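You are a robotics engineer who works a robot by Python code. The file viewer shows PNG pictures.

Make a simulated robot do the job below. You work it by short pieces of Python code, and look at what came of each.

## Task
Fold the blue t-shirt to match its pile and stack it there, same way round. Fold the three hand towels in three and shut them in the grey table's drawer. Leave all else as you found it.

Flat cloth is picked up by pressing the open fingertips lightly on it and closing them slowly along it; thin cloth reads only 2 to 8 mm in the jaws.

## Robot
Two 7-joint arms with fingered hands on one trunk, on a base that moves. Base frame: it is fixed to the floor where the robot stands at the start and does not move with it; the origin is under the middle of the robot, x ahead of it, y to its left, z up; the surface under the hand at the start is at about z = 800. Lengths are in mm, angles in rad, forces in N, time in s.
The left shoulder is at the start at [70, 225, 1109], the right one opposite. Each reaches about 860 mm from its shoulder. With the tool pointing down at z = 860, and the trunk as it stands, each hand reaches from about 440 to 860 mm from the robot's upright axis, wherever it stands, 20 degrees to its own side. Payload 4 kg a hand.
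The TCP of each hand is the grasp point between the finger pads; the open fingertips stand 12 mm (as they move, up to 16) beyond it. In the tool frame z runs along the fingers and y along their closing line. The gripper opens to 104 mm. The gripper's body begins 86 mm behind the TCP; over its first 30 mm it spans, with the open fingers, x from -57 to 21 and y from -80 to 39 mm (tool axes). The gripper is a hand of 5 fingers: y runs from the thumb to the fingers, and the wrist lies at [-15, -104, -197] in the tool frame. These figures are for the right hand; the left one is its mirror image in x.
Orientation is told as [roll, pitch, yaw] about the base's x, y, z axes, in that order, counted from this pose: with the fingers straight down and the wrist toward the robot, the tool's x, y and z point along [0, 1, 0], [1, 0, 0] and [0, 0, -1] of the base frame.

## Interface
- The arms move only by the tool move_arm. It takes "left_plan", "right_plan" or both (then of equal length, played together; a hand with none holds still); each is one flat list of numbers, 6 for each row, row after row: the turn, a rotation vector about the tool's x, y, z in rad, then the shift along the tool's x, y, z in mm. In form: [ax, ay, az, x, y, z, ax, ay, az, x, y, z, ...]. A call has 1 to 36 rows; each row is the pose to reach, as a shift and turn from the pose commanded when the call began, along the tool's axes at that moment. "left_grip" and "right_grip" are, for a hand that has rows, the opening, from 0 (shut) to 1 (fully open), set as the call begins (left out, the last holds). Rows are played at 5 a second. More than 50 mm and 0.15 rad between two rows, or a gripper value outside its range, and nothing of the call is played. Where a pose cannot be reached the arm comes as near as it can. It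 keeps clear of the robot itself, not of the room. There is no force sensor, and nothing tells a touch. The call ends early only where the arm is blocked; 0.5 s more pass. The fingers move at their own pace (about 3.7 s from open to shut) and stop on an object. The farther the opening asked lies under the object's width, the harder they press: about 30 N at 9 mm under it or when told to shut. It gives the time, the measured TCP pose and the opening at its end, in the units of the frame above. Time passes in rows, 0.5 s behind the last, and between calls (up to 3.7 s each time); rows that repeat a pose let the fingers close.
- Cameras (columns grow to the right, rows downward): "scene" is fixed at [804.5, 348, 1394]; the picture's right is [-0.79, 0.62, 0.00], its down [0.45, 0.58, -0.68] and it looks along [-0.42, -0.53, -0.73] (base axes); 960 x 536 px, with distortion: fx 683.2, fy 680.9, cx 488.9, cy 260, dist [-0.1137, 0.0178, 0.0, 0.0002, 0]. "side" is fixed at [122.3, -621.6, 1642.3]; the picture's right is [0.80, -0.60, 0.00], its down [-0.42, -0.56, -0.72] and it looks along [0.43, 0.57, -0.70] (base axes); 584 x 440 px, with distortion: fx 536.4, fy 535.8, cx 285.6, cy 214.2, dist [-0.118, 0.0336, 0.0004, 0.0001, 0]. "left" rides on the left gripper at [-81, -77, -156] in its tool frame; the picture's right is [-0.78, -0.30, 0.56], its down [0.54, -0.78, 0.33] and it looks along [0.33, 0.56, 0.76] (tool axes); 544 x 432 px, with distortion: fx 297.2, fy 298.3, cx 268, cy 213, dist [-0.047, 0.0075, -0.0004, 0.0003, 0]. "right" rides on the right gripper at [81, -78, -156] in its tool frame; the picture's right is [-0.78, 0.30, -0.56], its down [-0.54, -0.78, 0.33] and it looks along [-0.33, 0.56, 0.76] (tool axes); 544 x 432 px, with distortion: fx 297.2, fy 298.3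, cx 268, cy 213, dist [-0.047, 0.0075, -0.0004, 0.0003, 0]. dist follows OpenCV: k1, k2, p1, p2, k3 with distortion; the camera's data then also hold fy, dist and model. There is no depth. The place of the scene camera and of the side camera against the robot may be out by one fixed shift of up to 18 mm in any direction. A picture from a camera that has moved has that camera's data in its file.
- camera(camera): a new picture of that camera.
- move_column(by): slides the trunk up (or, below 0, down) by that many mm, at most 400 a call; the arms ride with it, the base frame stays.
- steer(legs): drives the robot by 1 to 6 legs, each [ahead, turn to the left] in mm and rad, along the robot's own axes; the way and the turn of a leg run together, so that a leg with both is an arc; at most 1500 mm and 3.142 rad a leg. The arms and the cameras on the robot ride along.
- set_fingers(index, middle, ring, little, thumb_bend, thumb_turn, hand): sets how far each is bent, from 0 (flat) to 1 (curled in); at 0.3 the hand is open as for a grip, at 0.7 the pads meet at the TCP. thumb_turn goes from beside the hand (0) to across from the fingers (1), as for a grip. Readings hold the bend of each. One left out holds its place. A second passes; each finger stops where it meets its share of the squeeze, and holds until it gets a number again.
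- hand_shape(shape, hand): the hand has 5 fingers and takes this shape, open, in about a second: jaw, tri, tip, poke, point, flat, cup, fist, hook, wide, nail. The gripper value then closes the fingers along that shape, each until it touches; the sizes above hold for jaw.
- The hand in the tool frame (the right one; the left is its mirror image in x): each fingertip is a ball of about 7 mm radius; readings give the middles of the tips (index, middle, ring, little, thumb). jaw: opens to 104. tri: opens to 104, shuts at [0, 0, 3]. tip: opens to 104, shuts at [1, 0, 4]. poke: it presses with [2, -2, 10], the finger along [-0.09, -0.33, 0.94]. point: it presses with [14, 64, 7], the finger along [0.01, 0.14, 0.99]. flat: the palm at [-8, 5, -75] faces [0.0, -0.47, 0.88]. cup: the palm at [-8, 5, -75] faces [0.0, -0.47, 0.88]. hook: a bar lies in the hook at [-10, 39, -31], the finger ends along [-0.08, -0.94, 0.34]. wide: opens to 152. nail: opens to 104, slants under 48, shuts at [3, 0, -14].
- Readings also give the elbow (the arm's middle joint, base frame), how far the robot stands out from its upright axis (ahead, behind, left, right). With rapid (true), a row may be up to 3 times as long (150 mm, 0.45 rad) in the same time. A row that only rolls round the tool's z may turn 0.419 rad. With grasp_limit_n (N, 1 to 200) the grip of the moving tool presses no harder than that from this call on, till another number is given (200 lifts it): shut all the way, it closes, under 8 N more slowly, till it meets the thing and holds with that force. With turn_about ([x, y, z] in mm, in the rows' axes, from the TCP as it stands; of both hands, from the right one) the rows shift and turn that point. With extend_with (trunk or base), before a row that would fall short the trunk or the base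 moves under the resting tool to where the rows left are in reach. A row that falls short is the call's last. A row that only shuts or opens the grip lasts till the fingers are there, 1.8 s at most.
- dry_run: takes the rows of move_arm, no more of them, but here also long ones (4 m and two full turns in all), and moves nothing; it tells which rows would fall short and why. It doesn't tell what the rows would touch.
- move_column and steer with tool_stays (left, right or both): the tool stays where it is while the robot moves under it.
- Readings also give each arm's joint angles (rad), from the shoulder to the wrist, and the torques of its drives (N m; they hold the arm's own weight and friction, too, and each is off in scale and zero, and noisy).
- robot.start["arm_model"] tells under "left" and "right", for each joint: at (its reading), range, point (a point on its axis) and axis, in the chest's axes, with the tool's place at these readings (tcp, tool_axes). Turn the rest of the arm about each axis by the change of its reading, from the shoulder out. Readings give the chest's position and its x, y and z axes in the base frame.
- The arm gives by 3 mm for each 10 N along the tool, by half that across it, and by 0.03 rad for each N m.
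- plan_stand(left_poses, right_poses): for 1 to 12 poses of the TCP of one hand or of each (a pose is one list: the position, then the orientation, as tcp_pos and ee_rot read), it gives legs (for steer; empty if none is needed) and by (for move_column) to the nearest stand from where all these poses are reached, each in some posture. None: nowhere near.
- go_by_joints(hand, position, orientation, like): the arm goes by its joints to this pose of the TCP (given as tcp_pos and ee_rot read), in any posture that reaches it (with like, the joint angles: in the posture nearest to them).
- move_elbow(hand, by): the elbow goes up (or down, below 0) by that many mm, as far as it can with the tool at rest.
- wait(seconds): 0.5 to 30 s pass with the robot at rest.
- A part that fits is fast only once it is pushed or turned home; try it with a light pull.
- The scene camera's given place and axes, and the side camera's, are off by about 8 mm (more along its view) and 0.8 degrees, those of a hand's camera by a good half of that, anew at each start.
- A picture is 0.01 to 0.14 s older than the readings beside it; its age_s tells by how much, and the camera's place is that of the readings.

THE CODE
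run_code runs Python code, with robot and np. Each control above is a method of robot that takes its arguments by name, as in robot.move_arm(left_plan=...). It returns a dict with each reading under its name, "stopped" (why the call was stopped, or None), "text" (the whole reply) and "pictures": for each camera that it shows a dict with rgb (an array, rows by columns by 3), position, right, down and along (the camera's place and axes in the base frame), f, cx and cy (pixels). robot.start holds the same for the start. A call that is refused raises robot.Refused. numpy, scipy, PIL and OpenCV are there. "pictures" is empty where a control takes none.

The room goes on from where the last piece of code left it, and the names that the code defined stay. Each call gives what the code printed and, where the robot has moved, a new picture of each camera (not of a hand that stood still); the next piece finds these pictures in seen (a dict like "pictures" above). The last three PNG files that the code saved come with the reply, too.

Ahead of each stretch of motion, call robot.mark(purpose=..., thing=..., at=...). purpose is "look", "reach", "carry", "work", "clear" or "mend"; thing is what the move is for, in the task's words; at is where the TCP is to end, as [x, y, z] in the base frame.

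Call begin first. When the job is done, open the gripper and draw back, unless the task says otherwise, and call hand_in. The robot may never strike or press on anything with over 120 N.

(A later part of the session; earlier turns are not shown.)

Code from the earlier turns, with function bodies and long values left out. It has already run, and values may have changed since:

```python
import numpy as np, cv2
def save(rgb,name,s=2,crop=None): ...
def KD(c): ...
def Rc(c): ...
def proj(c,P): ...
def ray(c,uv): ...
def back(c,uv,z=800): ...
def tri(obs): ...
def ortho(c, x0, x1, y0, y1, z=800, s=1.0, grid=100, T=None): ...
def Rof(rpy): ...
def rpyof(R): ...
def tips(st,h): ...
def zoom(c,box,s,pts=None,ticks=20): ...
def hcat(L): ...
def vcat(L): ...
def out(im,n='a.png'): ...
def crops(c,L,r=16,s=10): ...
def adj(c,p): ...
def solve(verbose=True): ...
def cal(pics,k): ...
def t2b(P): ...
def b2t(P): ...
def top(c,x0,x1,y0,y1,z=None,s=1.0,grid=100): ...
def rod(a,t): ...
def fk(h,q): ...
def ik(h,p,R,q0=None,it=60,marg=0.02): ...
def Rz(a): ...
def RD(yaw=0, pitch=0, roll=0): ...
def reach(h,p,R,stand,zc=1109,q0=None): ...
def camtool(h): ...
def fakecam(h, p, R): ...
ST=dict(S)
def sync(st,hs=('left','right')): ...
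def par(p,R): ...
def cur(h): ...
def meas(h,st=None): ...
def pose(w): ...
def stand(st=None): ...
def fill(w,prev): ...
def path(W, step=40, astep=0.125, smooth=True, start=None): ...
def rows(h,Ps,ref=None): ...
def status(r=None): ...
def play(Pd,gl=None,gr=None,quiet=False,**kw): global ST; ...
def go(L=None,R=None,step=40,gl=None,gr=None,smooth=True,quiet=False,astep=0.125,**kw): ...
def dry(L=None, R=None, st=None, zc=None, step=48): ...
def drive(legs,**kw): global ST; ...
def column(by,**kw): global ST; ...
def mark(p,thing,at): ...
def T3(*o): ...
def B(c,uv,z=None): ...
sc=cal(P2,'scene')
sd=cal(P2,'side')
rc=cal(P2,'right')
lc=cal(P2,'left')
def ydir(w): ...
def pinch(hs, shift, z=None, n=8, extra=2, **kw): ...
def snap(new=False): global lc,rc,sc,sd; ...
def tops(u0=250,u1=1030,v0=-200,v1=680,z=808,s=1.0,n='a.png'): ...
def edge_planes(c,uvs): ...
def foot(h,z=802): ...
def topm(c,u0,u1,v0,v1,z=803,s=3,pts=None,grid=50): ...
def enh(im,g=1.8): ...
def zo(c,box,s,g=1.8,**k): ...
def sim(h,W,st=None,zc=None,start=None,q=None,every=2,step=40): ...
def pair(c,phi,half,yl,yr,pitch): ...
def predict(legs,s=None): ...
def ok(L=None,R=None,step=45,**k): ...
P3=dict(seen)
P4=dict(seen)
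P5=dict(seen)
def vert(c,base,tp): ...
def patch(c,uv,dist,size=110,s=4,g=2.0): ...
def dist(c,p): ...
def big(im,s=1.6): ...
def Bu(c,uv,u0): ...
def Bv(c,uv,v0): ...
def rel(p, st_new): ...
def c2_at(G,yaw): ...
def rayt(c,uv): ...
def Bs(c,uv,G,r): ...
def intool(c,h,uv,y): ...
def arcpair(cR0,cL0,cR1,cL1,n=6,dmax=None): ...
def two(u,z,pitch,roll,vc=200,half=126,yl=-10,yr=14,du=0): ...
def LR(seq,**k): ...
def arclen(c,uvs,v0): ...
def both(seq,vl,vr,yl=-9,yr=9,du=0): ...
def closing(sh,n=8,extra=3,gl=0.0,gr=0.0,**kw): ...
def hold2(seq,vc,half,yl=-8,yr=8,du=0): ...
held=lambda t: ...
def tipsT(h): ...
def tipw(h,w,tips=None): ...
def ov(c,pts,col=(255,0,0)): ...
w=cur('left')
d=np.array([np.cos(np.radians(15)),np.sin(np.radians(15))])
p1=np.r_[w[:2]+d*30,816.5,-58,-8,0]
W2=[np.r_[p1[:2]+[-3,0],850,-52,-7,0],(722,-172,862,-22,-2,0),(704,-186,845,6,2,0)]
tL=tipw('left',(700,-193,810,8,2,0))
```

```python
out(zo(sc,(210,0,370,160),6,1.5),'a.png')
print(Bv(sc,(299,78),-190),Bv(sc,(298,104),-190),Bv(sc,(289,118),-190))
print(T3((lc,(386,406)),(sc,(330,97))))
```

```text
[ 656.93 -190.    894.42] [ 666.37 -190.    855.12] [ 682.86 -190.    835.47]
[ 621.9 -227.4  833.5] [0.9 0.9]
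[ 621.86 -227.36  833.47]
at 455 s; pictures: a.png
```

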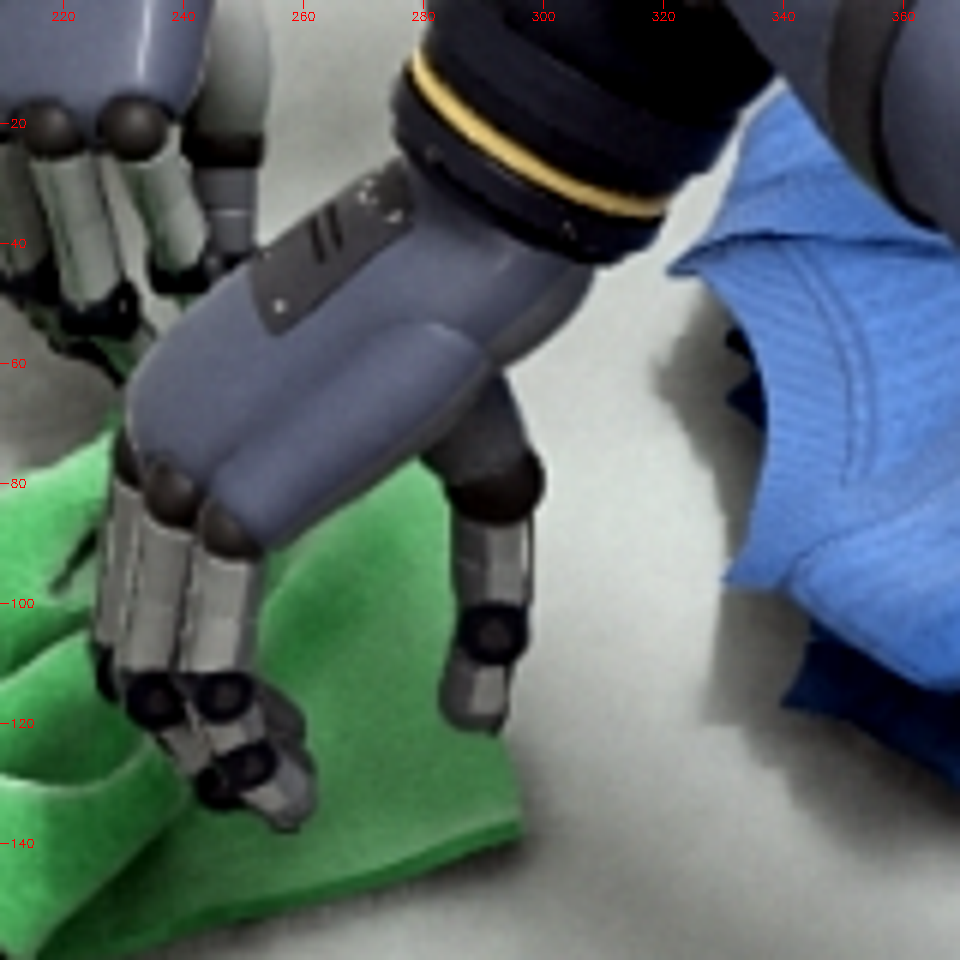

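```python
W=[(692,-202,824,-2,2,0),(692,-202,809.5,-2,2,0)]
if ok(L=W):
    go(L=W,step=16,quiet=True)
    pinch(['left'],12)
print('held',held(ST['left_fingertips']),held(ST['right_fingertips']))
```

```text
left [ 704.3 -204.8  814.3   -2.1    2.3   -0.3] gap 0.0 q [ 0.82  0.07 -1.11  1.34  0.16 -1.32  1.06] elbow [429.  77. 985.]
right [ 745.  -414.3  814.3   65.8    3.1   -0.2] gap 0.0 q [ 0.79  0.42 -0.34  0.9   1.19 -1.36 -1.23] elbow [ 402. -507. 1005.]
stand [ 106.9 -147.9   -0.8] chest z 1204.7 stopped None t 458.1
held 15.75 13.25
at 458 s; pictures: scene, left, side
```

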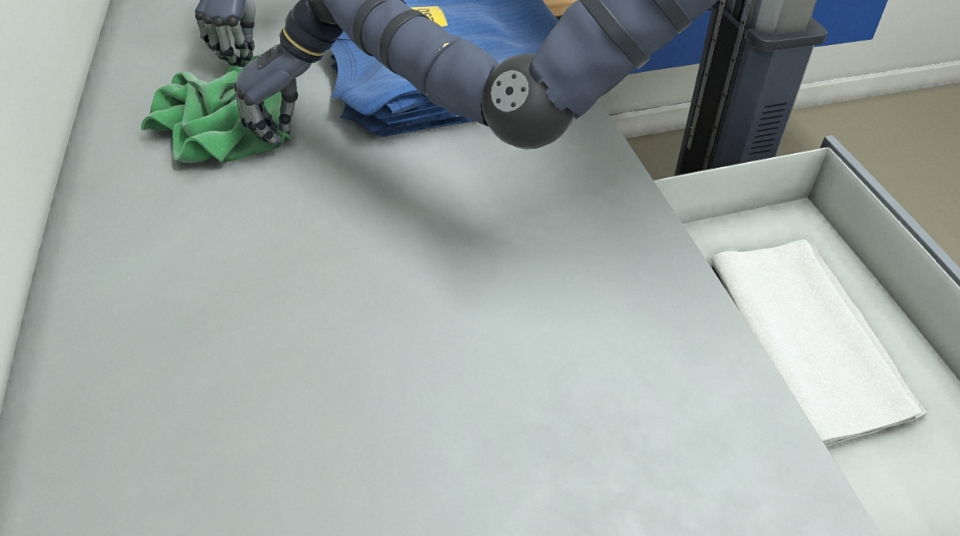

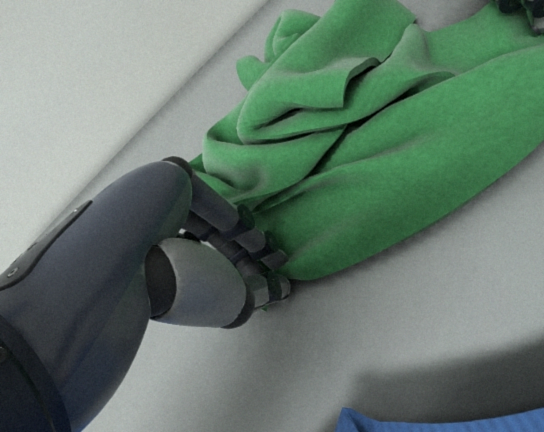

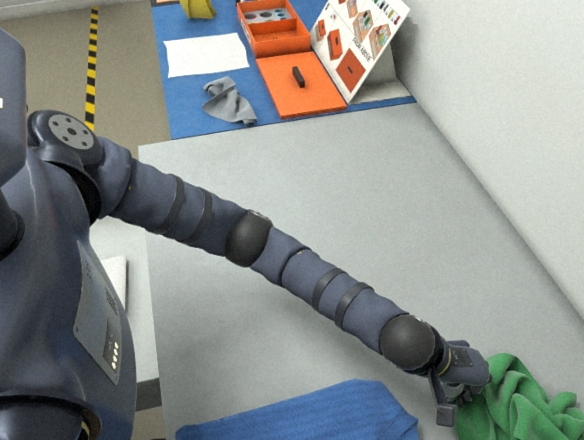

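```python
L1=[(712,-200,870,-3,4,-4),(725,-160,1000,-6,12,-18),(720,-90,1170,-8,22,-30),(690,-35,1310,-8,32,-35),(650,-26,1390,-8,40,-35)]
R1=[(748,-412,870,58,5,4),(745,-385,1000,35,12,18),(725,-328,1170,14,22,30),(690,-279,1310,8,32,35),(650,-272,1390,8,40,35)]
print(ok(L=L1,R=R1))
sim('left',L1,every=4); sim('right',R1,every=4)
```

```text
True
[ 709 -201  849   -3    3   -2] 0.0 [ 0.85  0.1  -1.07  1.42  0.2  -1.36  1.03] elb [433.  88. 993.] wr [ 595. -173. 1039.]
[ 725 -161  998   -6   12  -18] 0.0 [ 0.9   0.31 -0.84  1.74  0.45 -1.3   0.95] elb [ 439.  159. 1017.] wr [ 594.  -72. 1156.]
[ 721 -101 1143   -8   20  -29] 0.0 [ 1.    0.47 -0.59  1.88  0.77 -1.28  0.85] elb [ 442.  213. 1057.] wr [ 582.   27. 1262.]
[ 698  -41 1285   -8   30  -35] 0.0 [ 1.15  0.57 -0.38  1.9   1.02 -1.31  0.77] elb [ 447.  246. 1108.] wr [ 550.  106. 1366.]
[ 650  -26 1390   -8   40  -35] 0.0 [ 1.34  0.59 -0.31  1.95  1.07 -1.37  0.8 ] elb [ 456.  252. 1160.] wr [ 491.  123. 1440.]
[ 747 -413  849   61    4    2] 0.0 [ 0.8   0.45 -0.32  0.99  1.19 -1.4  -1.07] elb [ 401. -513. 1010.] wr [ 710. -528. 1038.]
[ 745 -387  990   36   11   17] 0.0 [ 0.8   0.48 -0.18  1.33  1.2  -1.46 -0.39] elb [ 397. -527. 1015.] wr [ 677. -528. 1150.]
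[ 730 -339 1139   16   20   28] 0.0 [ 0.86  0.45 -0.1   1.69  1.07 -1.45  0.22] elb [ 411. -517. 1025.] wr [ 611. -485. 1260.]
[ 699 -285 1284    8   30   35] 0.0 [ 1.08  0.36 -0.13  1.86  0.94 -1.51  0.56] elb [ 454. -491. 1076.] wr [ 551. -432. 1365.]
[ 650 -272 1390    8   40   35] 0.0 [ 1.29  0.34 -0.12  1.93  0.93 -1.57  0.65] elb [ 478. -484. 1136.] wr [ 491. -421. 1440.]
at 458 s; pictures: scene, side
```

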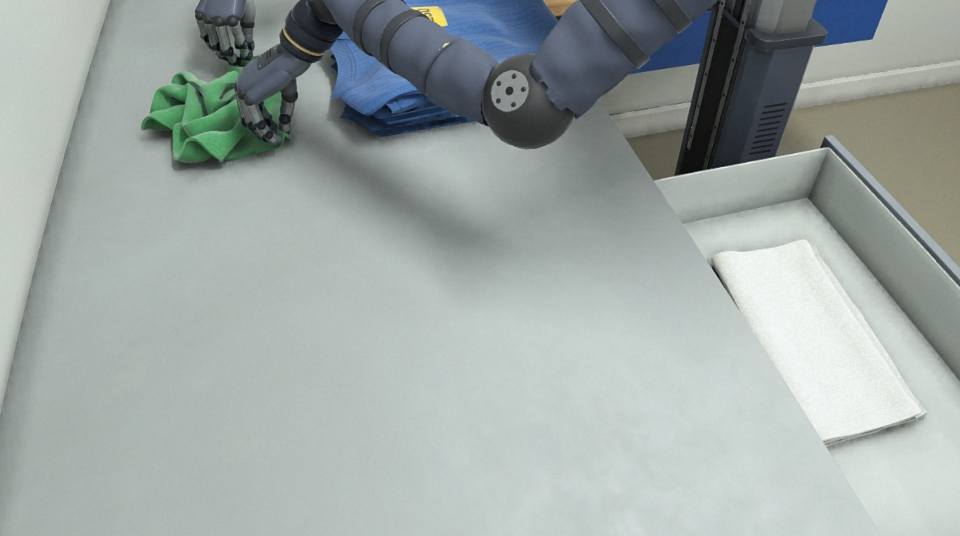

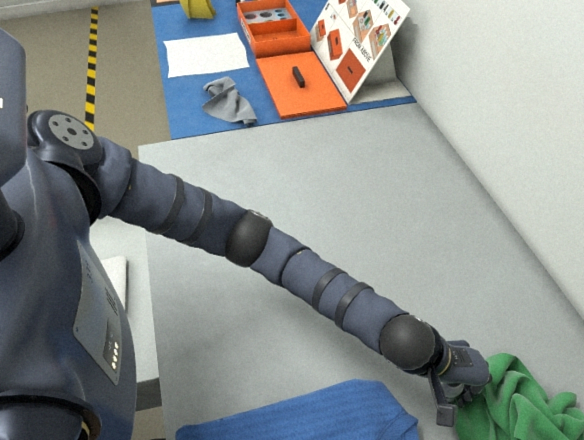

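```python
mark('carry','green hand towel',(650,-150,1390))
go(L=L1,R=R1,step=34)
print('held',held(ST['left_fingertips']),held(ST['right_fingertips']))
```

```text
left [ 651.5  -27.  1388.2   -8.    39.8  -34.9] gap 0.0 q [ 1.34  0.62 -0.33  1.96  1.08 -1.36  0.81] elbow [ 456.  257. 1162.]
right [ 650.8 -272.  1389.5    7.8   39.8   35.2] gap 0.0 q [ 1.28  0.32 -0.11  1.93  0.91 -1.58  0.65] elbow [ 480. -480. 1135.]
stand [ 106.9 -147.9   -0.8] chest z 1205.3 stopped None t 462.4
held 14.899999999999999 14.3
at 463 s; pictures: scene, right, left, side
```

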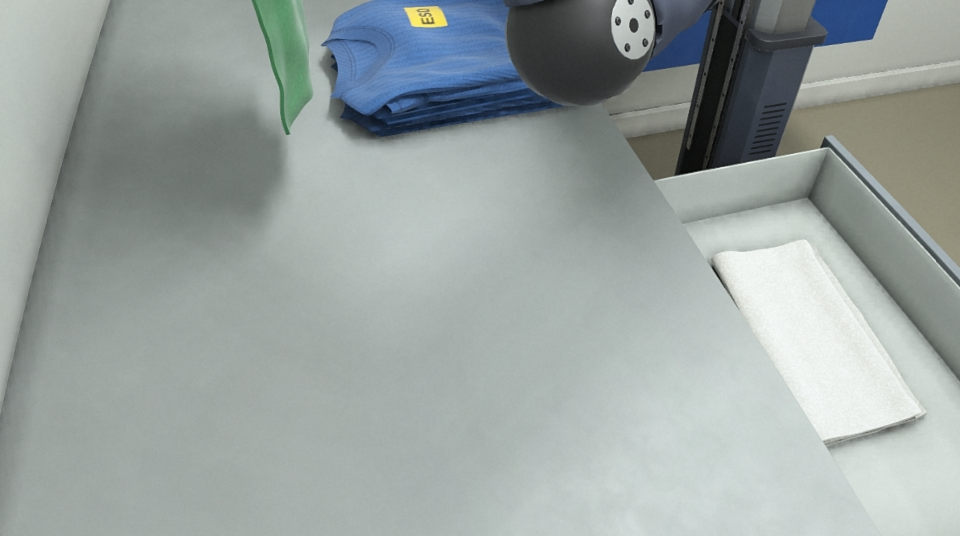

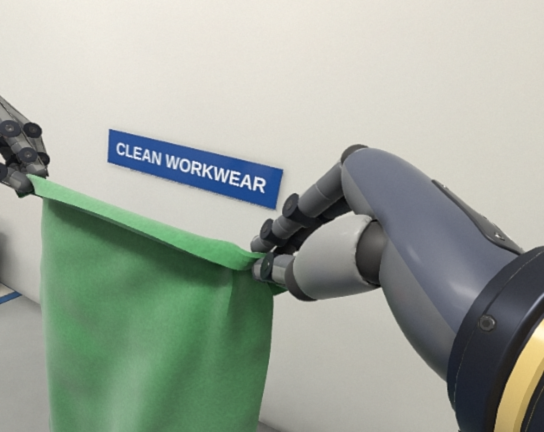

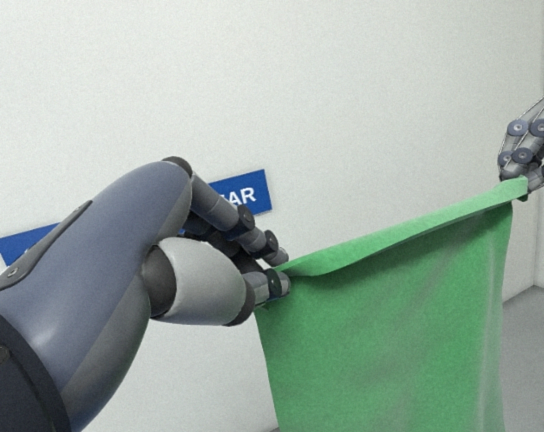

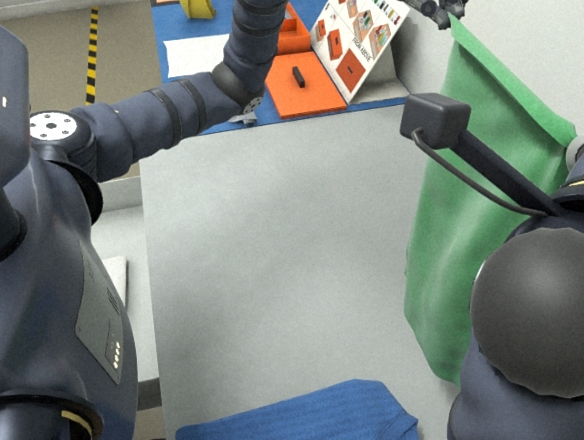

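```python
snap()
print(Bv(sc,(287,133),-5), Bv(sc,(287,133),-25))
print(T3((sc,(287,133)),(sd,(405,312))))
print(Bu(sd,(450,383),655),Bu(sd,(405,312),655))
legs=[[-245,0],[-125,np.radians(-74)],[-248,0],[0,np.radians(74.8)],[170,0]]
for i in range(1,6): print(predict(legs[:i]))
out(zo(sd,(380,0,584,440),2.4,1.3),'a.png')
```

```text
[672.71  -5.   940.64] [674.68 -25.   926.7 ]
[669.4 -69.1 891.8] [10.3 10.3]
[669.42 -69.12 891.76]
[ 655.   -227.1   934.74] [655.   -74.69 899.82]
[-138.1 -144.7   -0.8]
[-230.2  -73.4  -74.8]
[-295.4  165.9  -74.8]
[-295.4  165.9    0. ]
[-125.4  166.1    0. ]
at 463 s; pictures: a.png
```

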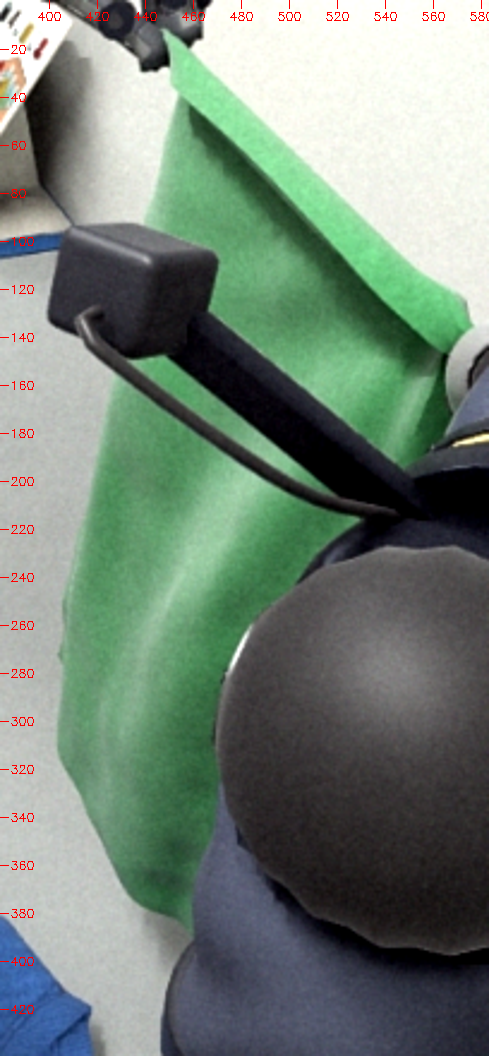

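```python
print([type(x) for x in (P3,P4,P5)], P3.keys() if isinstance(P3,dict) else len(P3))
def gi(P,k):
    return P[k]['rgb']
try:
    out(np.hstack([gi(P3,'left'),gi(P3,'right')]),'a.png'); out(np.hstack([gi(P4,'left'),gi(P4,'right')]),'b.png'); out(np.hstack([gi(P5,'left'),gi(P5,'right')]),'c.png')
except Exception as e: print(e)
```

```text
[<class 'dict'>, <class 'dict'>, <class 'dict'>] dict_keys(['scene', 'right', 'left', 'side'])
at 463 s; pictures: a.png, b.png, c.png
```

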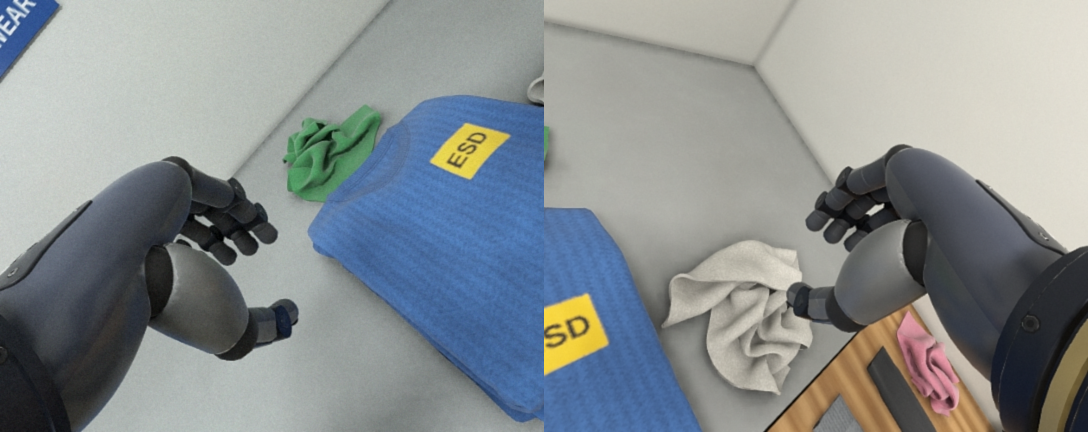

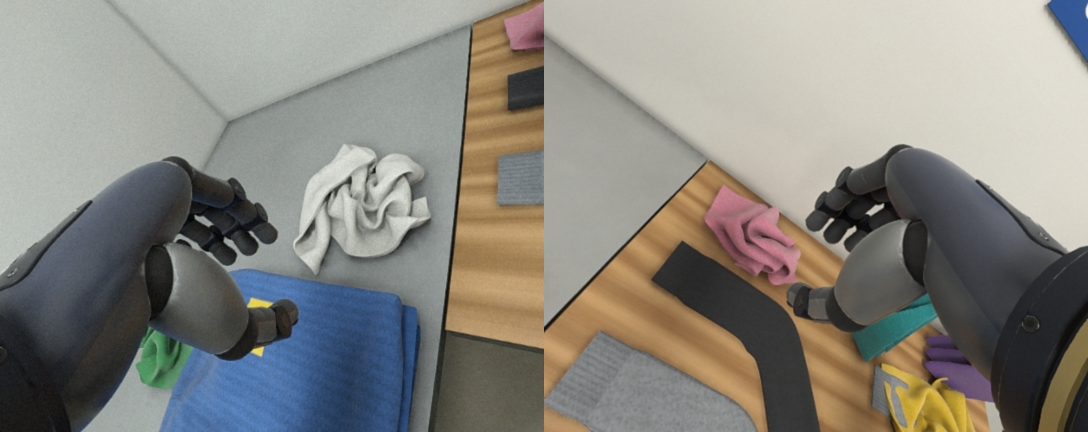

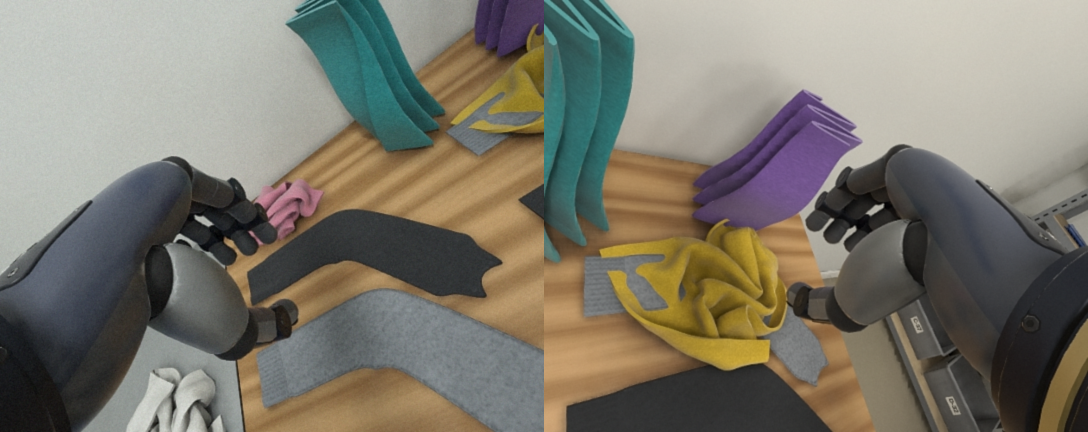

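```python
mark('carry','green hand towel',(420,165,1390))
legs=[[-245,0],[-125,np.radians(-74)],[-248,0],[0,np.radians(74.8)],[150,0]]
drive(legs)
print('held',held(ST['left_fingertips']),held(ST['right_fingertips']))
```

```text
left [ 401.5  288.9 1388.2   -7.6   39.9  -35. ] gap 0.0 q [ 1.34  0.62 -0.33  1.96  1.08 -1.35  0.81] elbow [ 203.  571. 1161.]
right [ 403.    43.9 1388.9    8.1   39.8   35.2] gap 0.0 q [ 1.28  0.32 -0.11  1.93  0.91 -1.58  0.65] elbow [ 233. -166. 1134.]
stand [-140.9  165.5   -0.5] chest z 1205.4 stopped None t 474.8
held 13.75 14.05
at 475 s; pictures: scene, right, left, side
```

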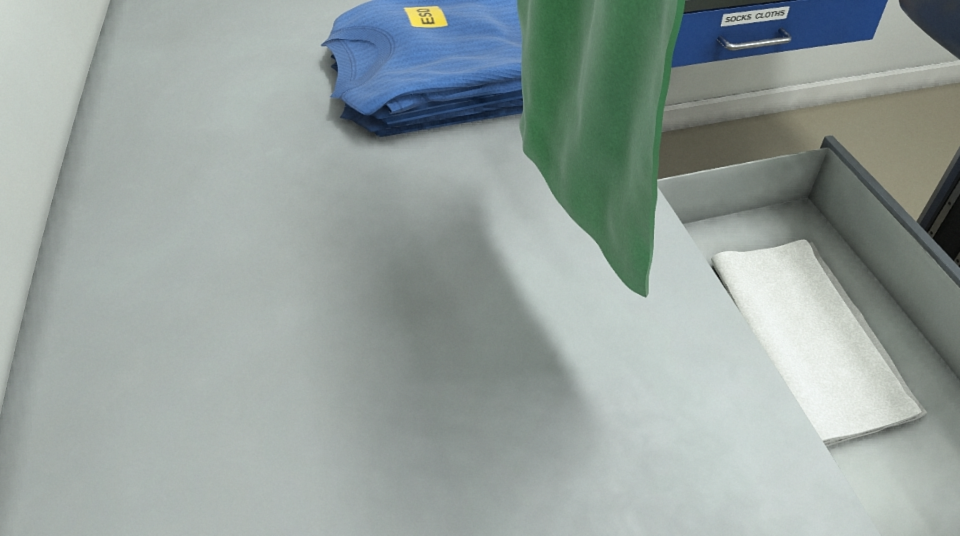

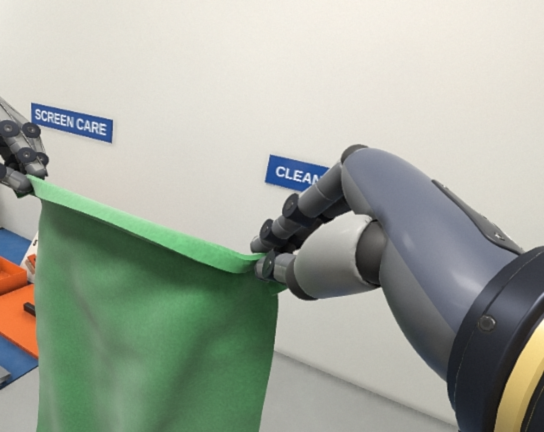

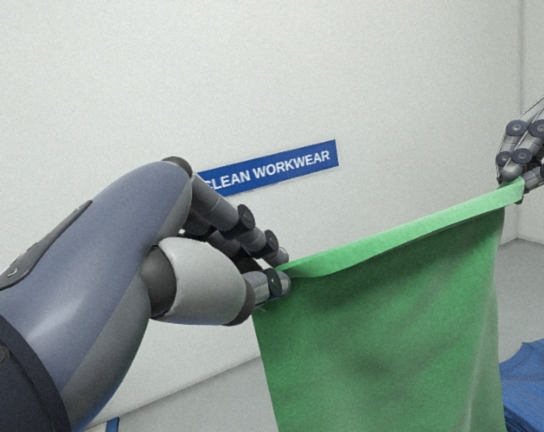

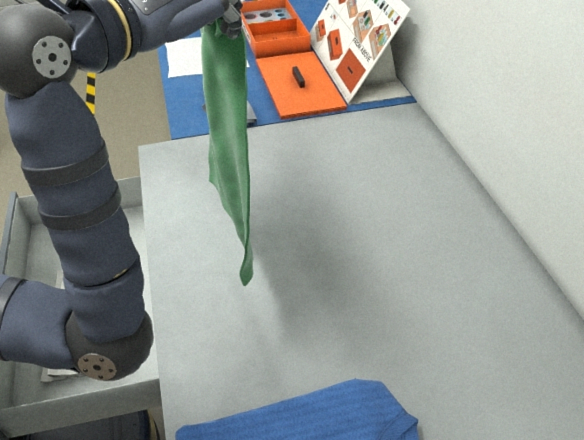

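```python
snap()
print(T3((sc,(646,296)),(sd,(211,180))))
print(T3((sc,(524,152)),(sd,(244,286))))
out(zo(sd,(170,0,290,300),3.4,1.4),'a.png')
out(hcat([zo(lc,(220,220,380,340),4,1.6),zo(rc,(170,210,330,330),4,1.6)]),'b.png')
```

```text
[392.5 302.5 930.2] [1.4 1.4]
[392.5  302.52 930.23]
[414.8  47.4 896.9] [5.7 5.7]
[414.84  47.41 896.9 ]
at 475 s; pictures: a.png, b.png
```

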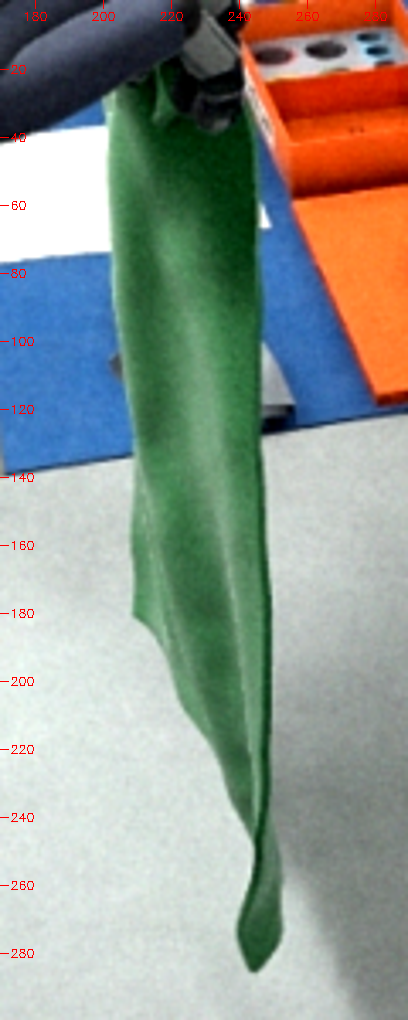

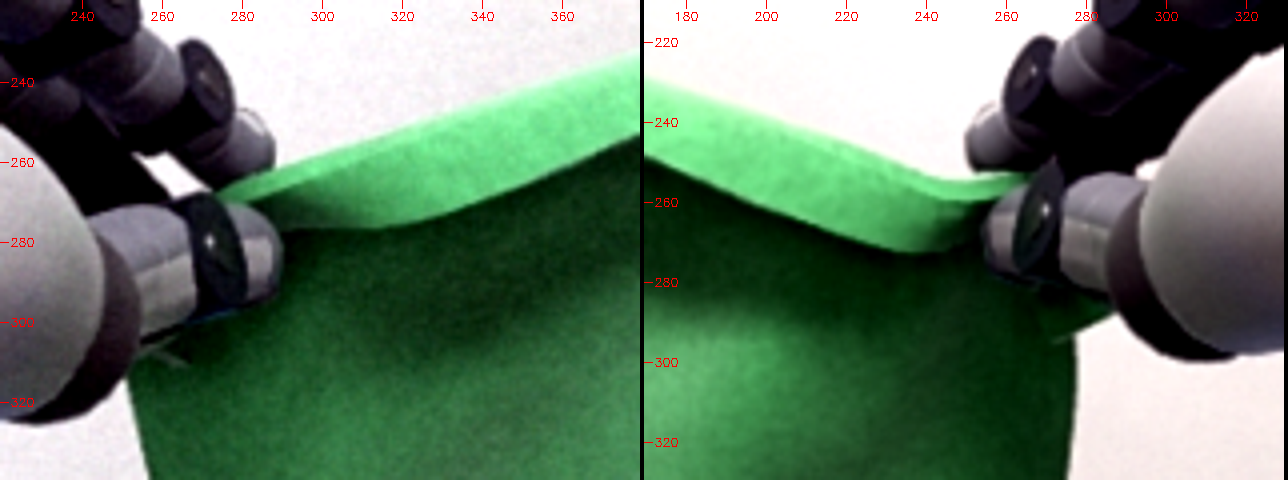

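```python
def H2(seq,half=123,yl=-7,yr=7):
    return [(s[0],s[4]+half,s[1],yl,s[2],-s[3]) for s in seq],[(s[0],s[4]-half,s[1],yr,s[2],s[3]) for s in seq]
La,Ra=H2([(335,1350,22,34,200),(268,1282,6,30,230)])
Lb,Rb=H2([(278,1254,7,30,230),(325,1209,11,28,230),(420,1114,20,24,230),(520,1012,28,18,230),(580,950,32,13,230)])
g_=ok(L=La+Lb,R=Ra+Rb); print(g_)
if g_:
    mark('work','green hand towel',(580,230,950))
    go(L=La,R=Ra,step=26,quiet=True)
    go(L=Lb,R=Rb,step=26)
    print('held',held(ST['left_fingertips']),held(ST['right_fingertips']))
```

```text
True
left [580.7 352.1 949.2  -6.8  31.8 -13.4] gap 0.0 q [ 0.68  0.59 -0.61  1.5   0.56 -0.6   0.48] elbow [122. 560. 998.]
right [580.8 107.5 949.4   7.2  31.7  13.1] gap 0.0 q [ 0.92  0.44 -1.04  1.46  0.18 -0.68  1.06] elbow [ 176. -188. 1030.]
stand [-141.   165.5   -0.5] chest z 1205.6 stopped None t 486.2
held 14.149999999999999 12.25
at 486 s; pictures: scene, right, left, side
```

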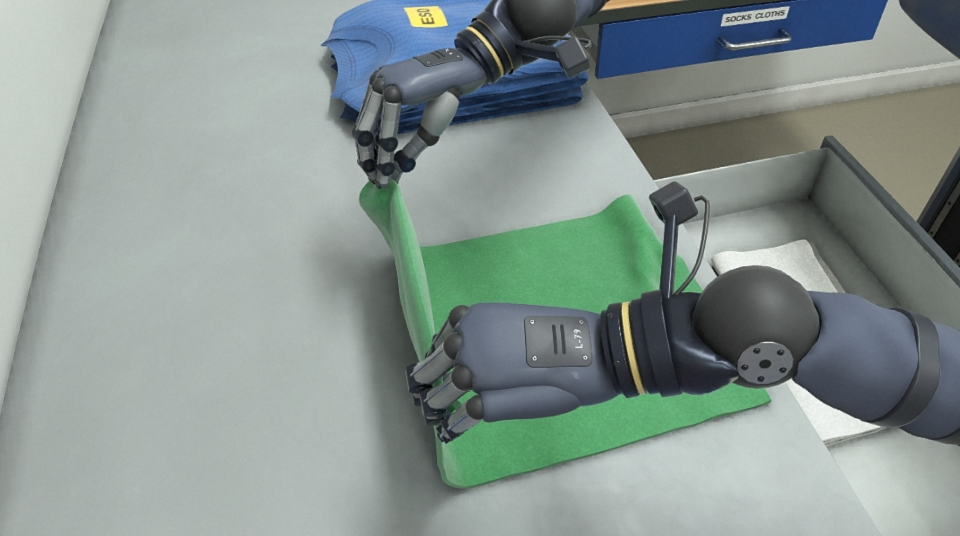

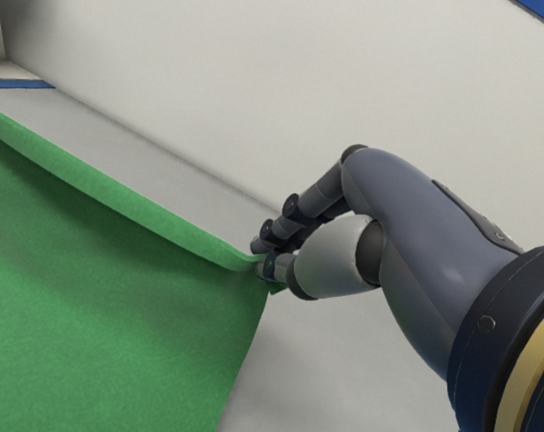

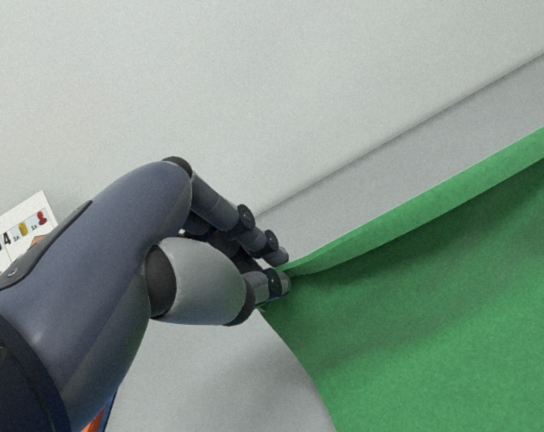

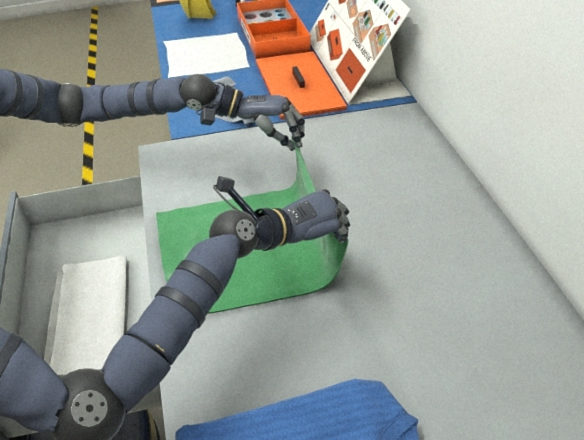

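```python
snap()
tops(200,700,0,450,z=804,s=1.3,n='a.png')
out(zo(sc,(570,170,730,310),6,1.4),'b.png')
print(B(sc,[(770,401),(630,196),(660,243),(706,295),(590,216),(500,233),(460,487)],804).round())
print(B(sd,[(157,213),(165,282),(210,312),(300,296)],804).round())
```

```text
[[266. 369. 804.]
 [282.  56. 804.]
 [280. 142. 804.]
 [265. 229. 804.]
 [343.  77. 804.]
 [457.  75. 804.]
 [577. 371. 804.]]
[[268. 371. 804.]
 [268. 170. 804.]
 [343.  77. 804.]
 [516.  70. 804.]]
at 486 s; pictures: a.png, b.png
```

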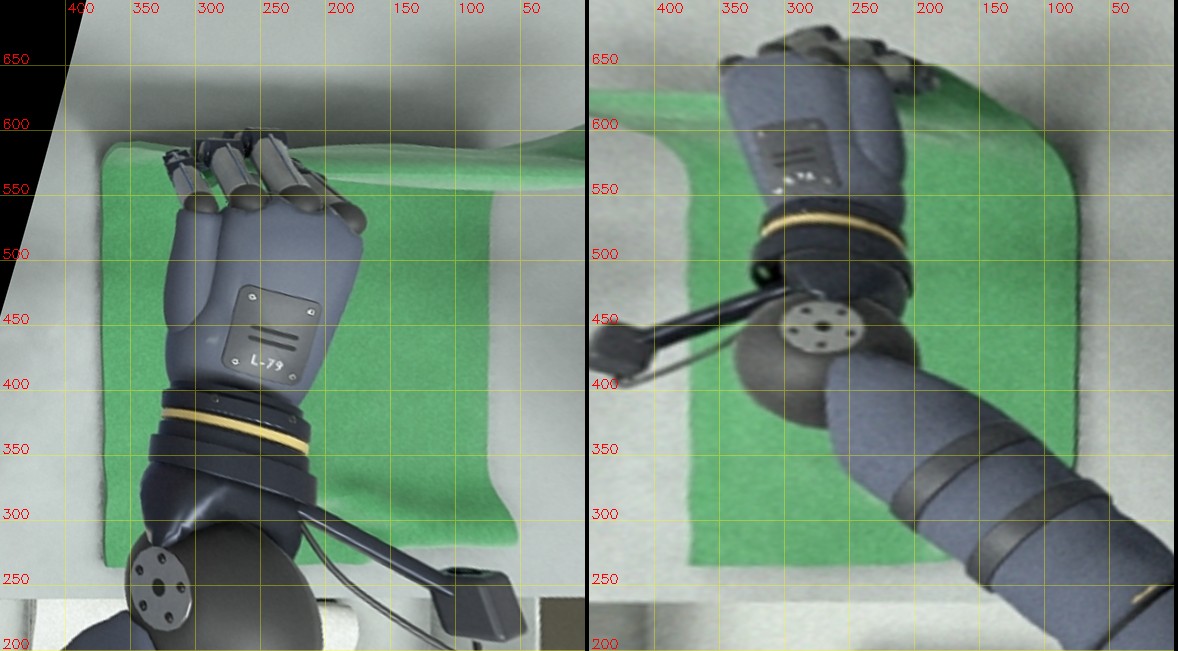

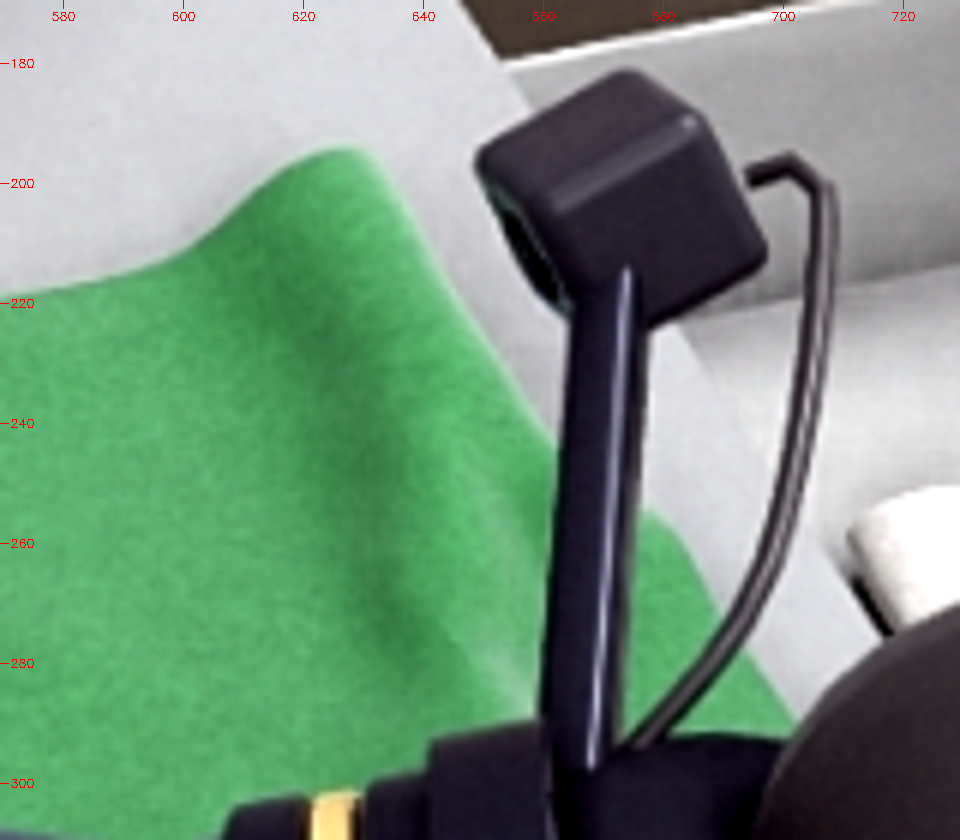

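```python
Lc,Rc=H2([(548,926,34,12,230),(505,888,36,10,230),(472,852,38,8,230),(456,828,38,7,230)],yl=-6,yr=6)
if ok(L=Lc,R=Rc):
    mark('work','green hand towel',(456,230,828))
    go(L=Lc,R=Rc,step=20)
    print('held',held(ST['left_fingertips']),held(ST['right_fingertips']))
```

```text
left [456.2 352.4 827.7  -6.   38.1  -6.9] gap 0.0 q [ 0.06  0.44 -0.34  1.76 -0.05 -0.39  0.61] elbow [-30. 523. 906.]
right [456.  107.4 828.3   5.8  37.9   7. ] gap 0.0 q [ 0.42  0.44 -0.97  1.7  -0.58 -0.75  1.36] elbow [  60. -189.  930.]
stand [-141.   165.5   -0.5] chest z 1204.8 stopped None t 489.1
held 14.149999999999999 12.25
at 489 s; pictures: scene, right, left, side
```

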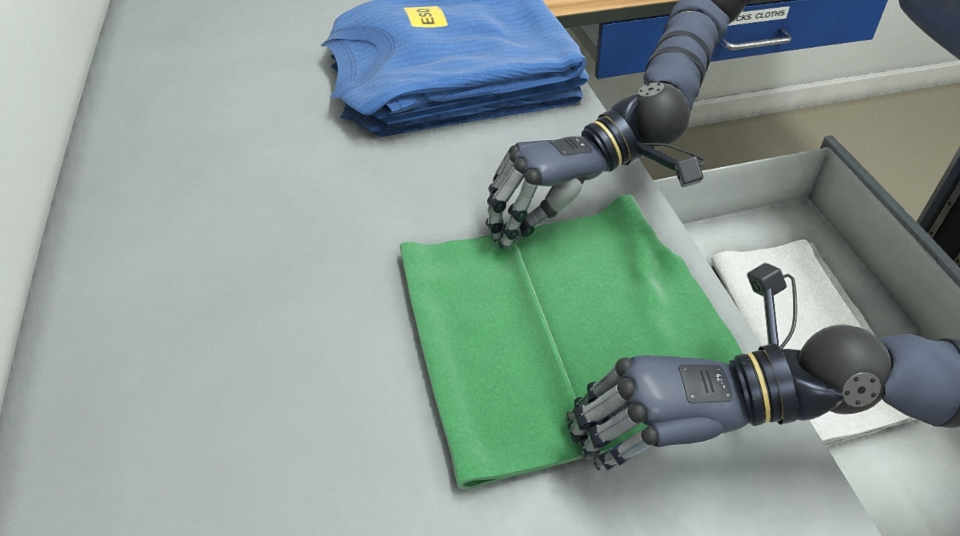

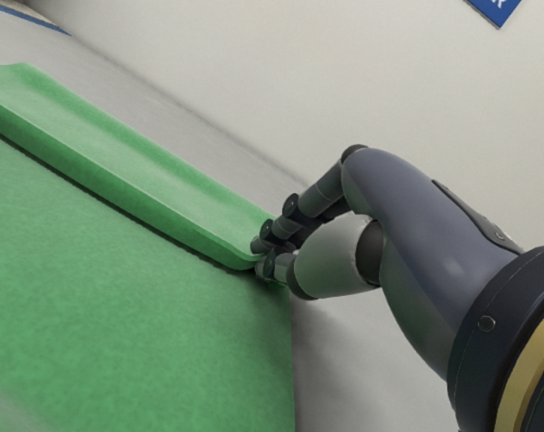

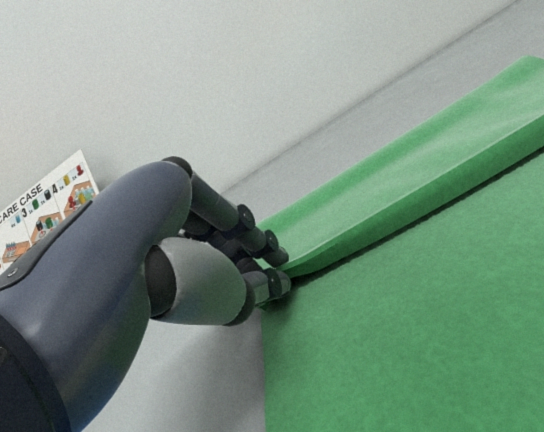

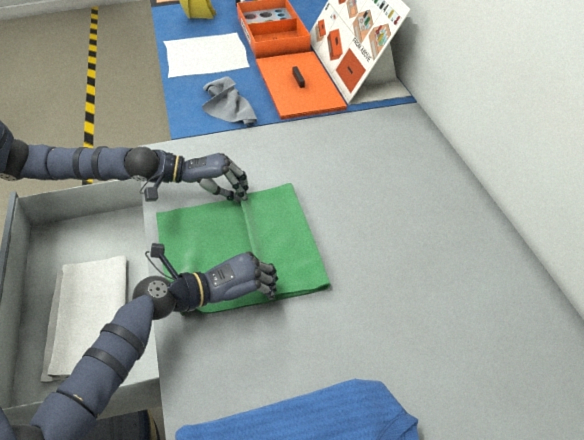

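```python
snap()
tops(200,700,0,450,z=808,s=1.3,n='a.png')
out(hcat([zo(lc,(230,150,460,330),2.6,1.6),zo(rc,(90,150,320,330),2.6,1.6)]),'b.png')
print('crease',T3((sc,(459,483)),(sd,(291,184))),T3((sc,(401,246)),(sd,(330,286))))
print('strip low edge',B(lc,[(400,238),(460,207),(520,172)],806).round(),B(rc,[(150,226),(100,195),(50,164)],806).round())
print('strip low edge z812',B(lc,[(400,238),(460,207),(520,172)],812).round())
print('hinge',Bu(lc,(400,214),456),Bu(lc,(460,180),456), Bu(sc,(545,320),456))
out(zo(sd,(200,170,340,310),7,1.4),'c.png')
```

```text
Traceback (most recent call last):
  File "code194", line 1, in <module>
    snap()
    ~~~~^^
  File "code23", line 6, in snap
    sc=cal(src,'scene'); sd=cal(src,'side')
  File "code6", line 2, in cal
    def cal(pics,k): return adj(pics[k],CAL[k])
                            ~~~^^^^^^^^^^^^^^^^
  File "code5", line 5, in adj
    R=Rc(c); R2=Rot.from_rotvec(p[:3]).as_matrix()@R
TypeError: 'list' object is not callable
at 489 s; pictures: none, as the robot has not moved
```

```python
import linecache
def Rc(c): return np.array([c['right'],c['down'],c['along']],float)
snap(new=True)
tops(200,700,0,450,z=808,s=1.3,n='a.png')
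out(hcat([zo(lc,(230,150,460,330),2.6,1.6),zo(rc,(90,150,320,330),2.6,1.6)]),'b.png')
print('crease',T3((sc,(459,483)),(sd,(291,184))),T3((sc,(401,246)),(sd,(330,286))))
print('strip low edge',B(lc,[(400,238),(460,207),(520,172)],806).round(),B(rc,[(150,226),(100,195),(50,164)],806).round())
print('strip low edge z812',B(lc,[(400,238),(460,207),(520,172)],812).round())
print('hinge',Bu(lc,(400,214),456),Bu(lc,(460,180),456), Bu(sc,(545,320),456))
out(zo(sd,(200,170,340,310),7,1.4),'c.png')
```

```text
[577.2 372.5 816.5] [0.4 0.4]
[575.2  72.1 812.9] [0.5 0.5]
crease [577.25 372.51 816.52] [575.21  72.12 812.91]
strip low edge [[447. 274. 806.]
 [443. 238. 806.]
 [442. 201. 806.]] [[452. 182. 806.]
 [454. 218. 806.]
 [455. 254. 806.]]
strip low edge z812 [[438. 276. 812.]
 [434. 242. 812.]
 [434. 207. 812.]]
hinge [456.   265.28 814.44] [456.   225.49 813.24] [456.   237.61 838.24]
at 489 s; pictures: a.png, b.png, c.png
```

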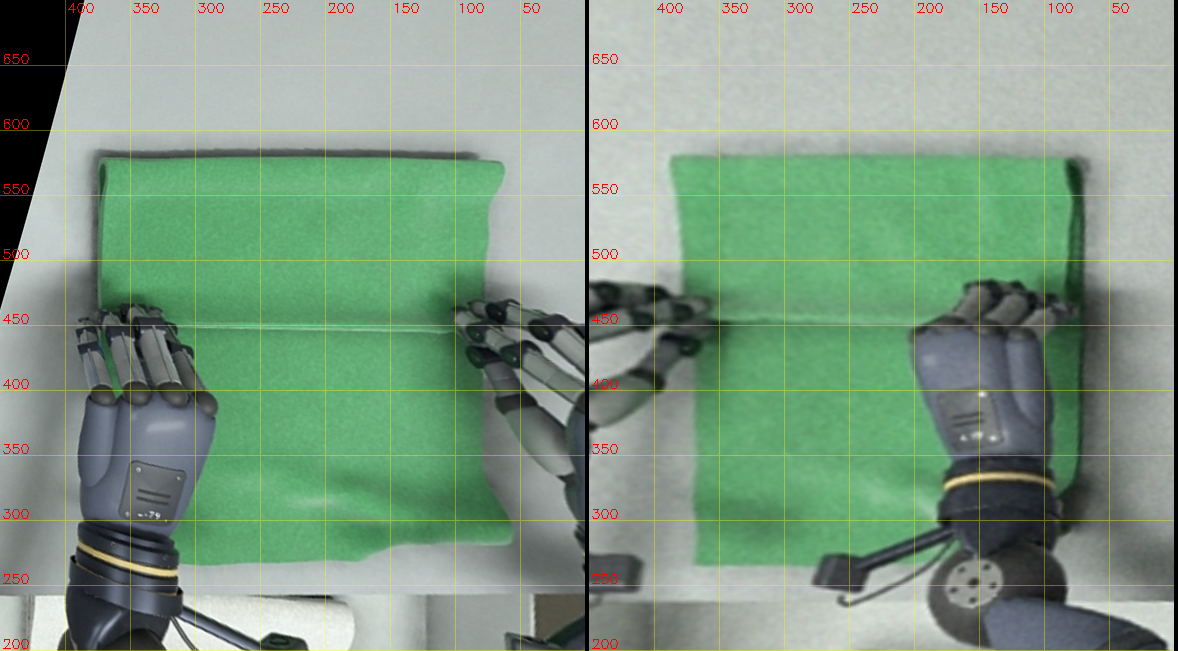

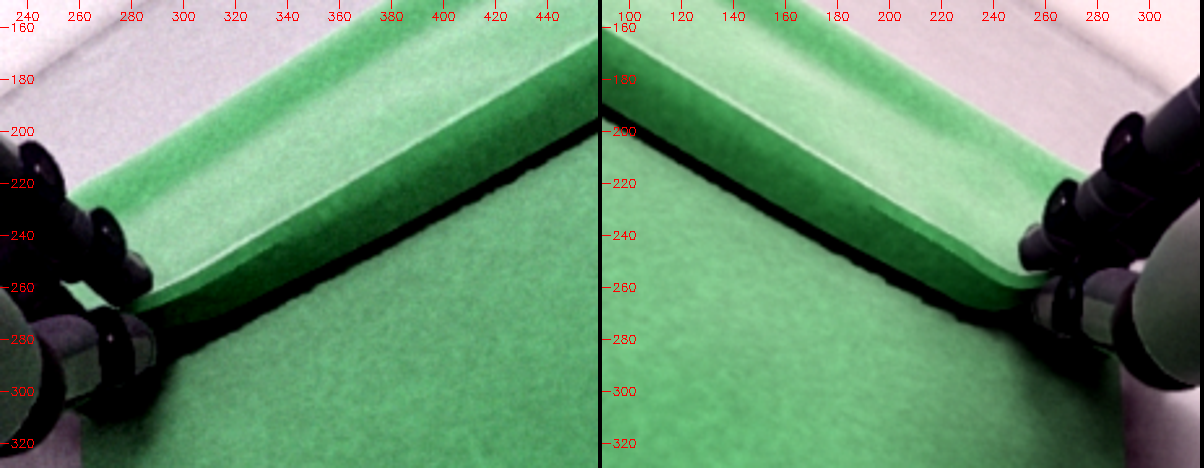

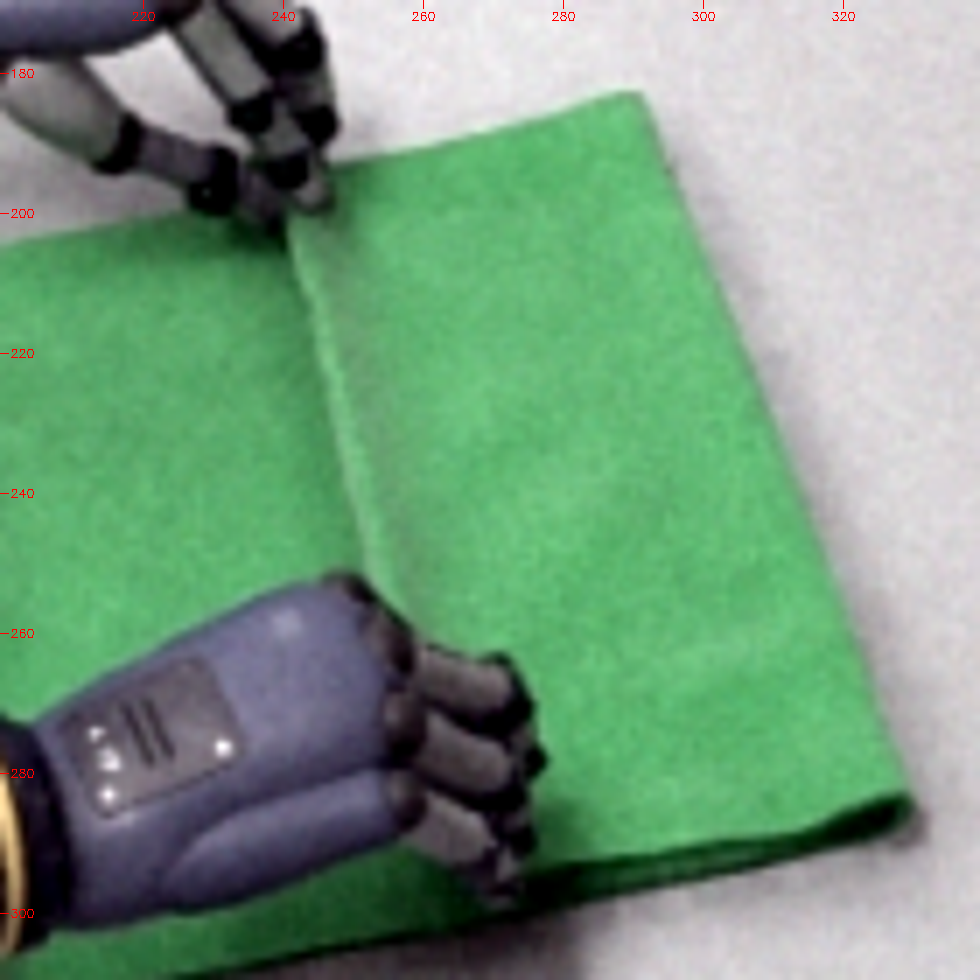

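```python
def H3(seq,yl=-6,yr=6):
    return [(s[0],s[4],s[1],yl,s[2],-s[3]) for s in seq],[(s[0],s[5],s[1],yr,s[2],s[3]) for s in seq]
pl1,pr1=H3([(454,831,38,7,353,107),(448,835,38,7,353,107)])
pl2,pr2=H3([(428,843,37,7,353,106),(432,872,32,6,353,104),(500,885,16,3,352,100),(558,865,2,0,350,96),(568,836,-2,0,350,96)])
pl3,pr3=H3([(568,811,-2,0,350,96)])
g_=ok(L=pl1+pl2+pl3,R=pr1+pr2+pr3); print(g_)
if g_:
    mark('clear','green hand towel',(428,230,843))
    go(L=pl1,R=pr1,gl=0.32,gr=0.32,step=2.0,quiet=True)
    mark('reach','green hand towel',(568,223,811))
    go(L=pl2,R=pr2,step=28)
```

```text
True
left [567.7 349.4 836.7  -6.   -2.2   0.1] gap 35.5 q [ 0.84  0.3  -0.6   1.1   0.47 -1.14  0.28] elbow [ 180.  474. 1006.]
right [568.5  97.  835.7   6.2  -1.9   0.2] gap 34.6 q [ 1.01  0.15 -0.98  0.96  0.52 -1.07  0.59] elbow [ 211.  -97. 1040.]
stand [-141.   165.5   -0.5] chest z 1205.6 stopped None t 493.3
at 493 s; pictures: scene, right, left, side
```

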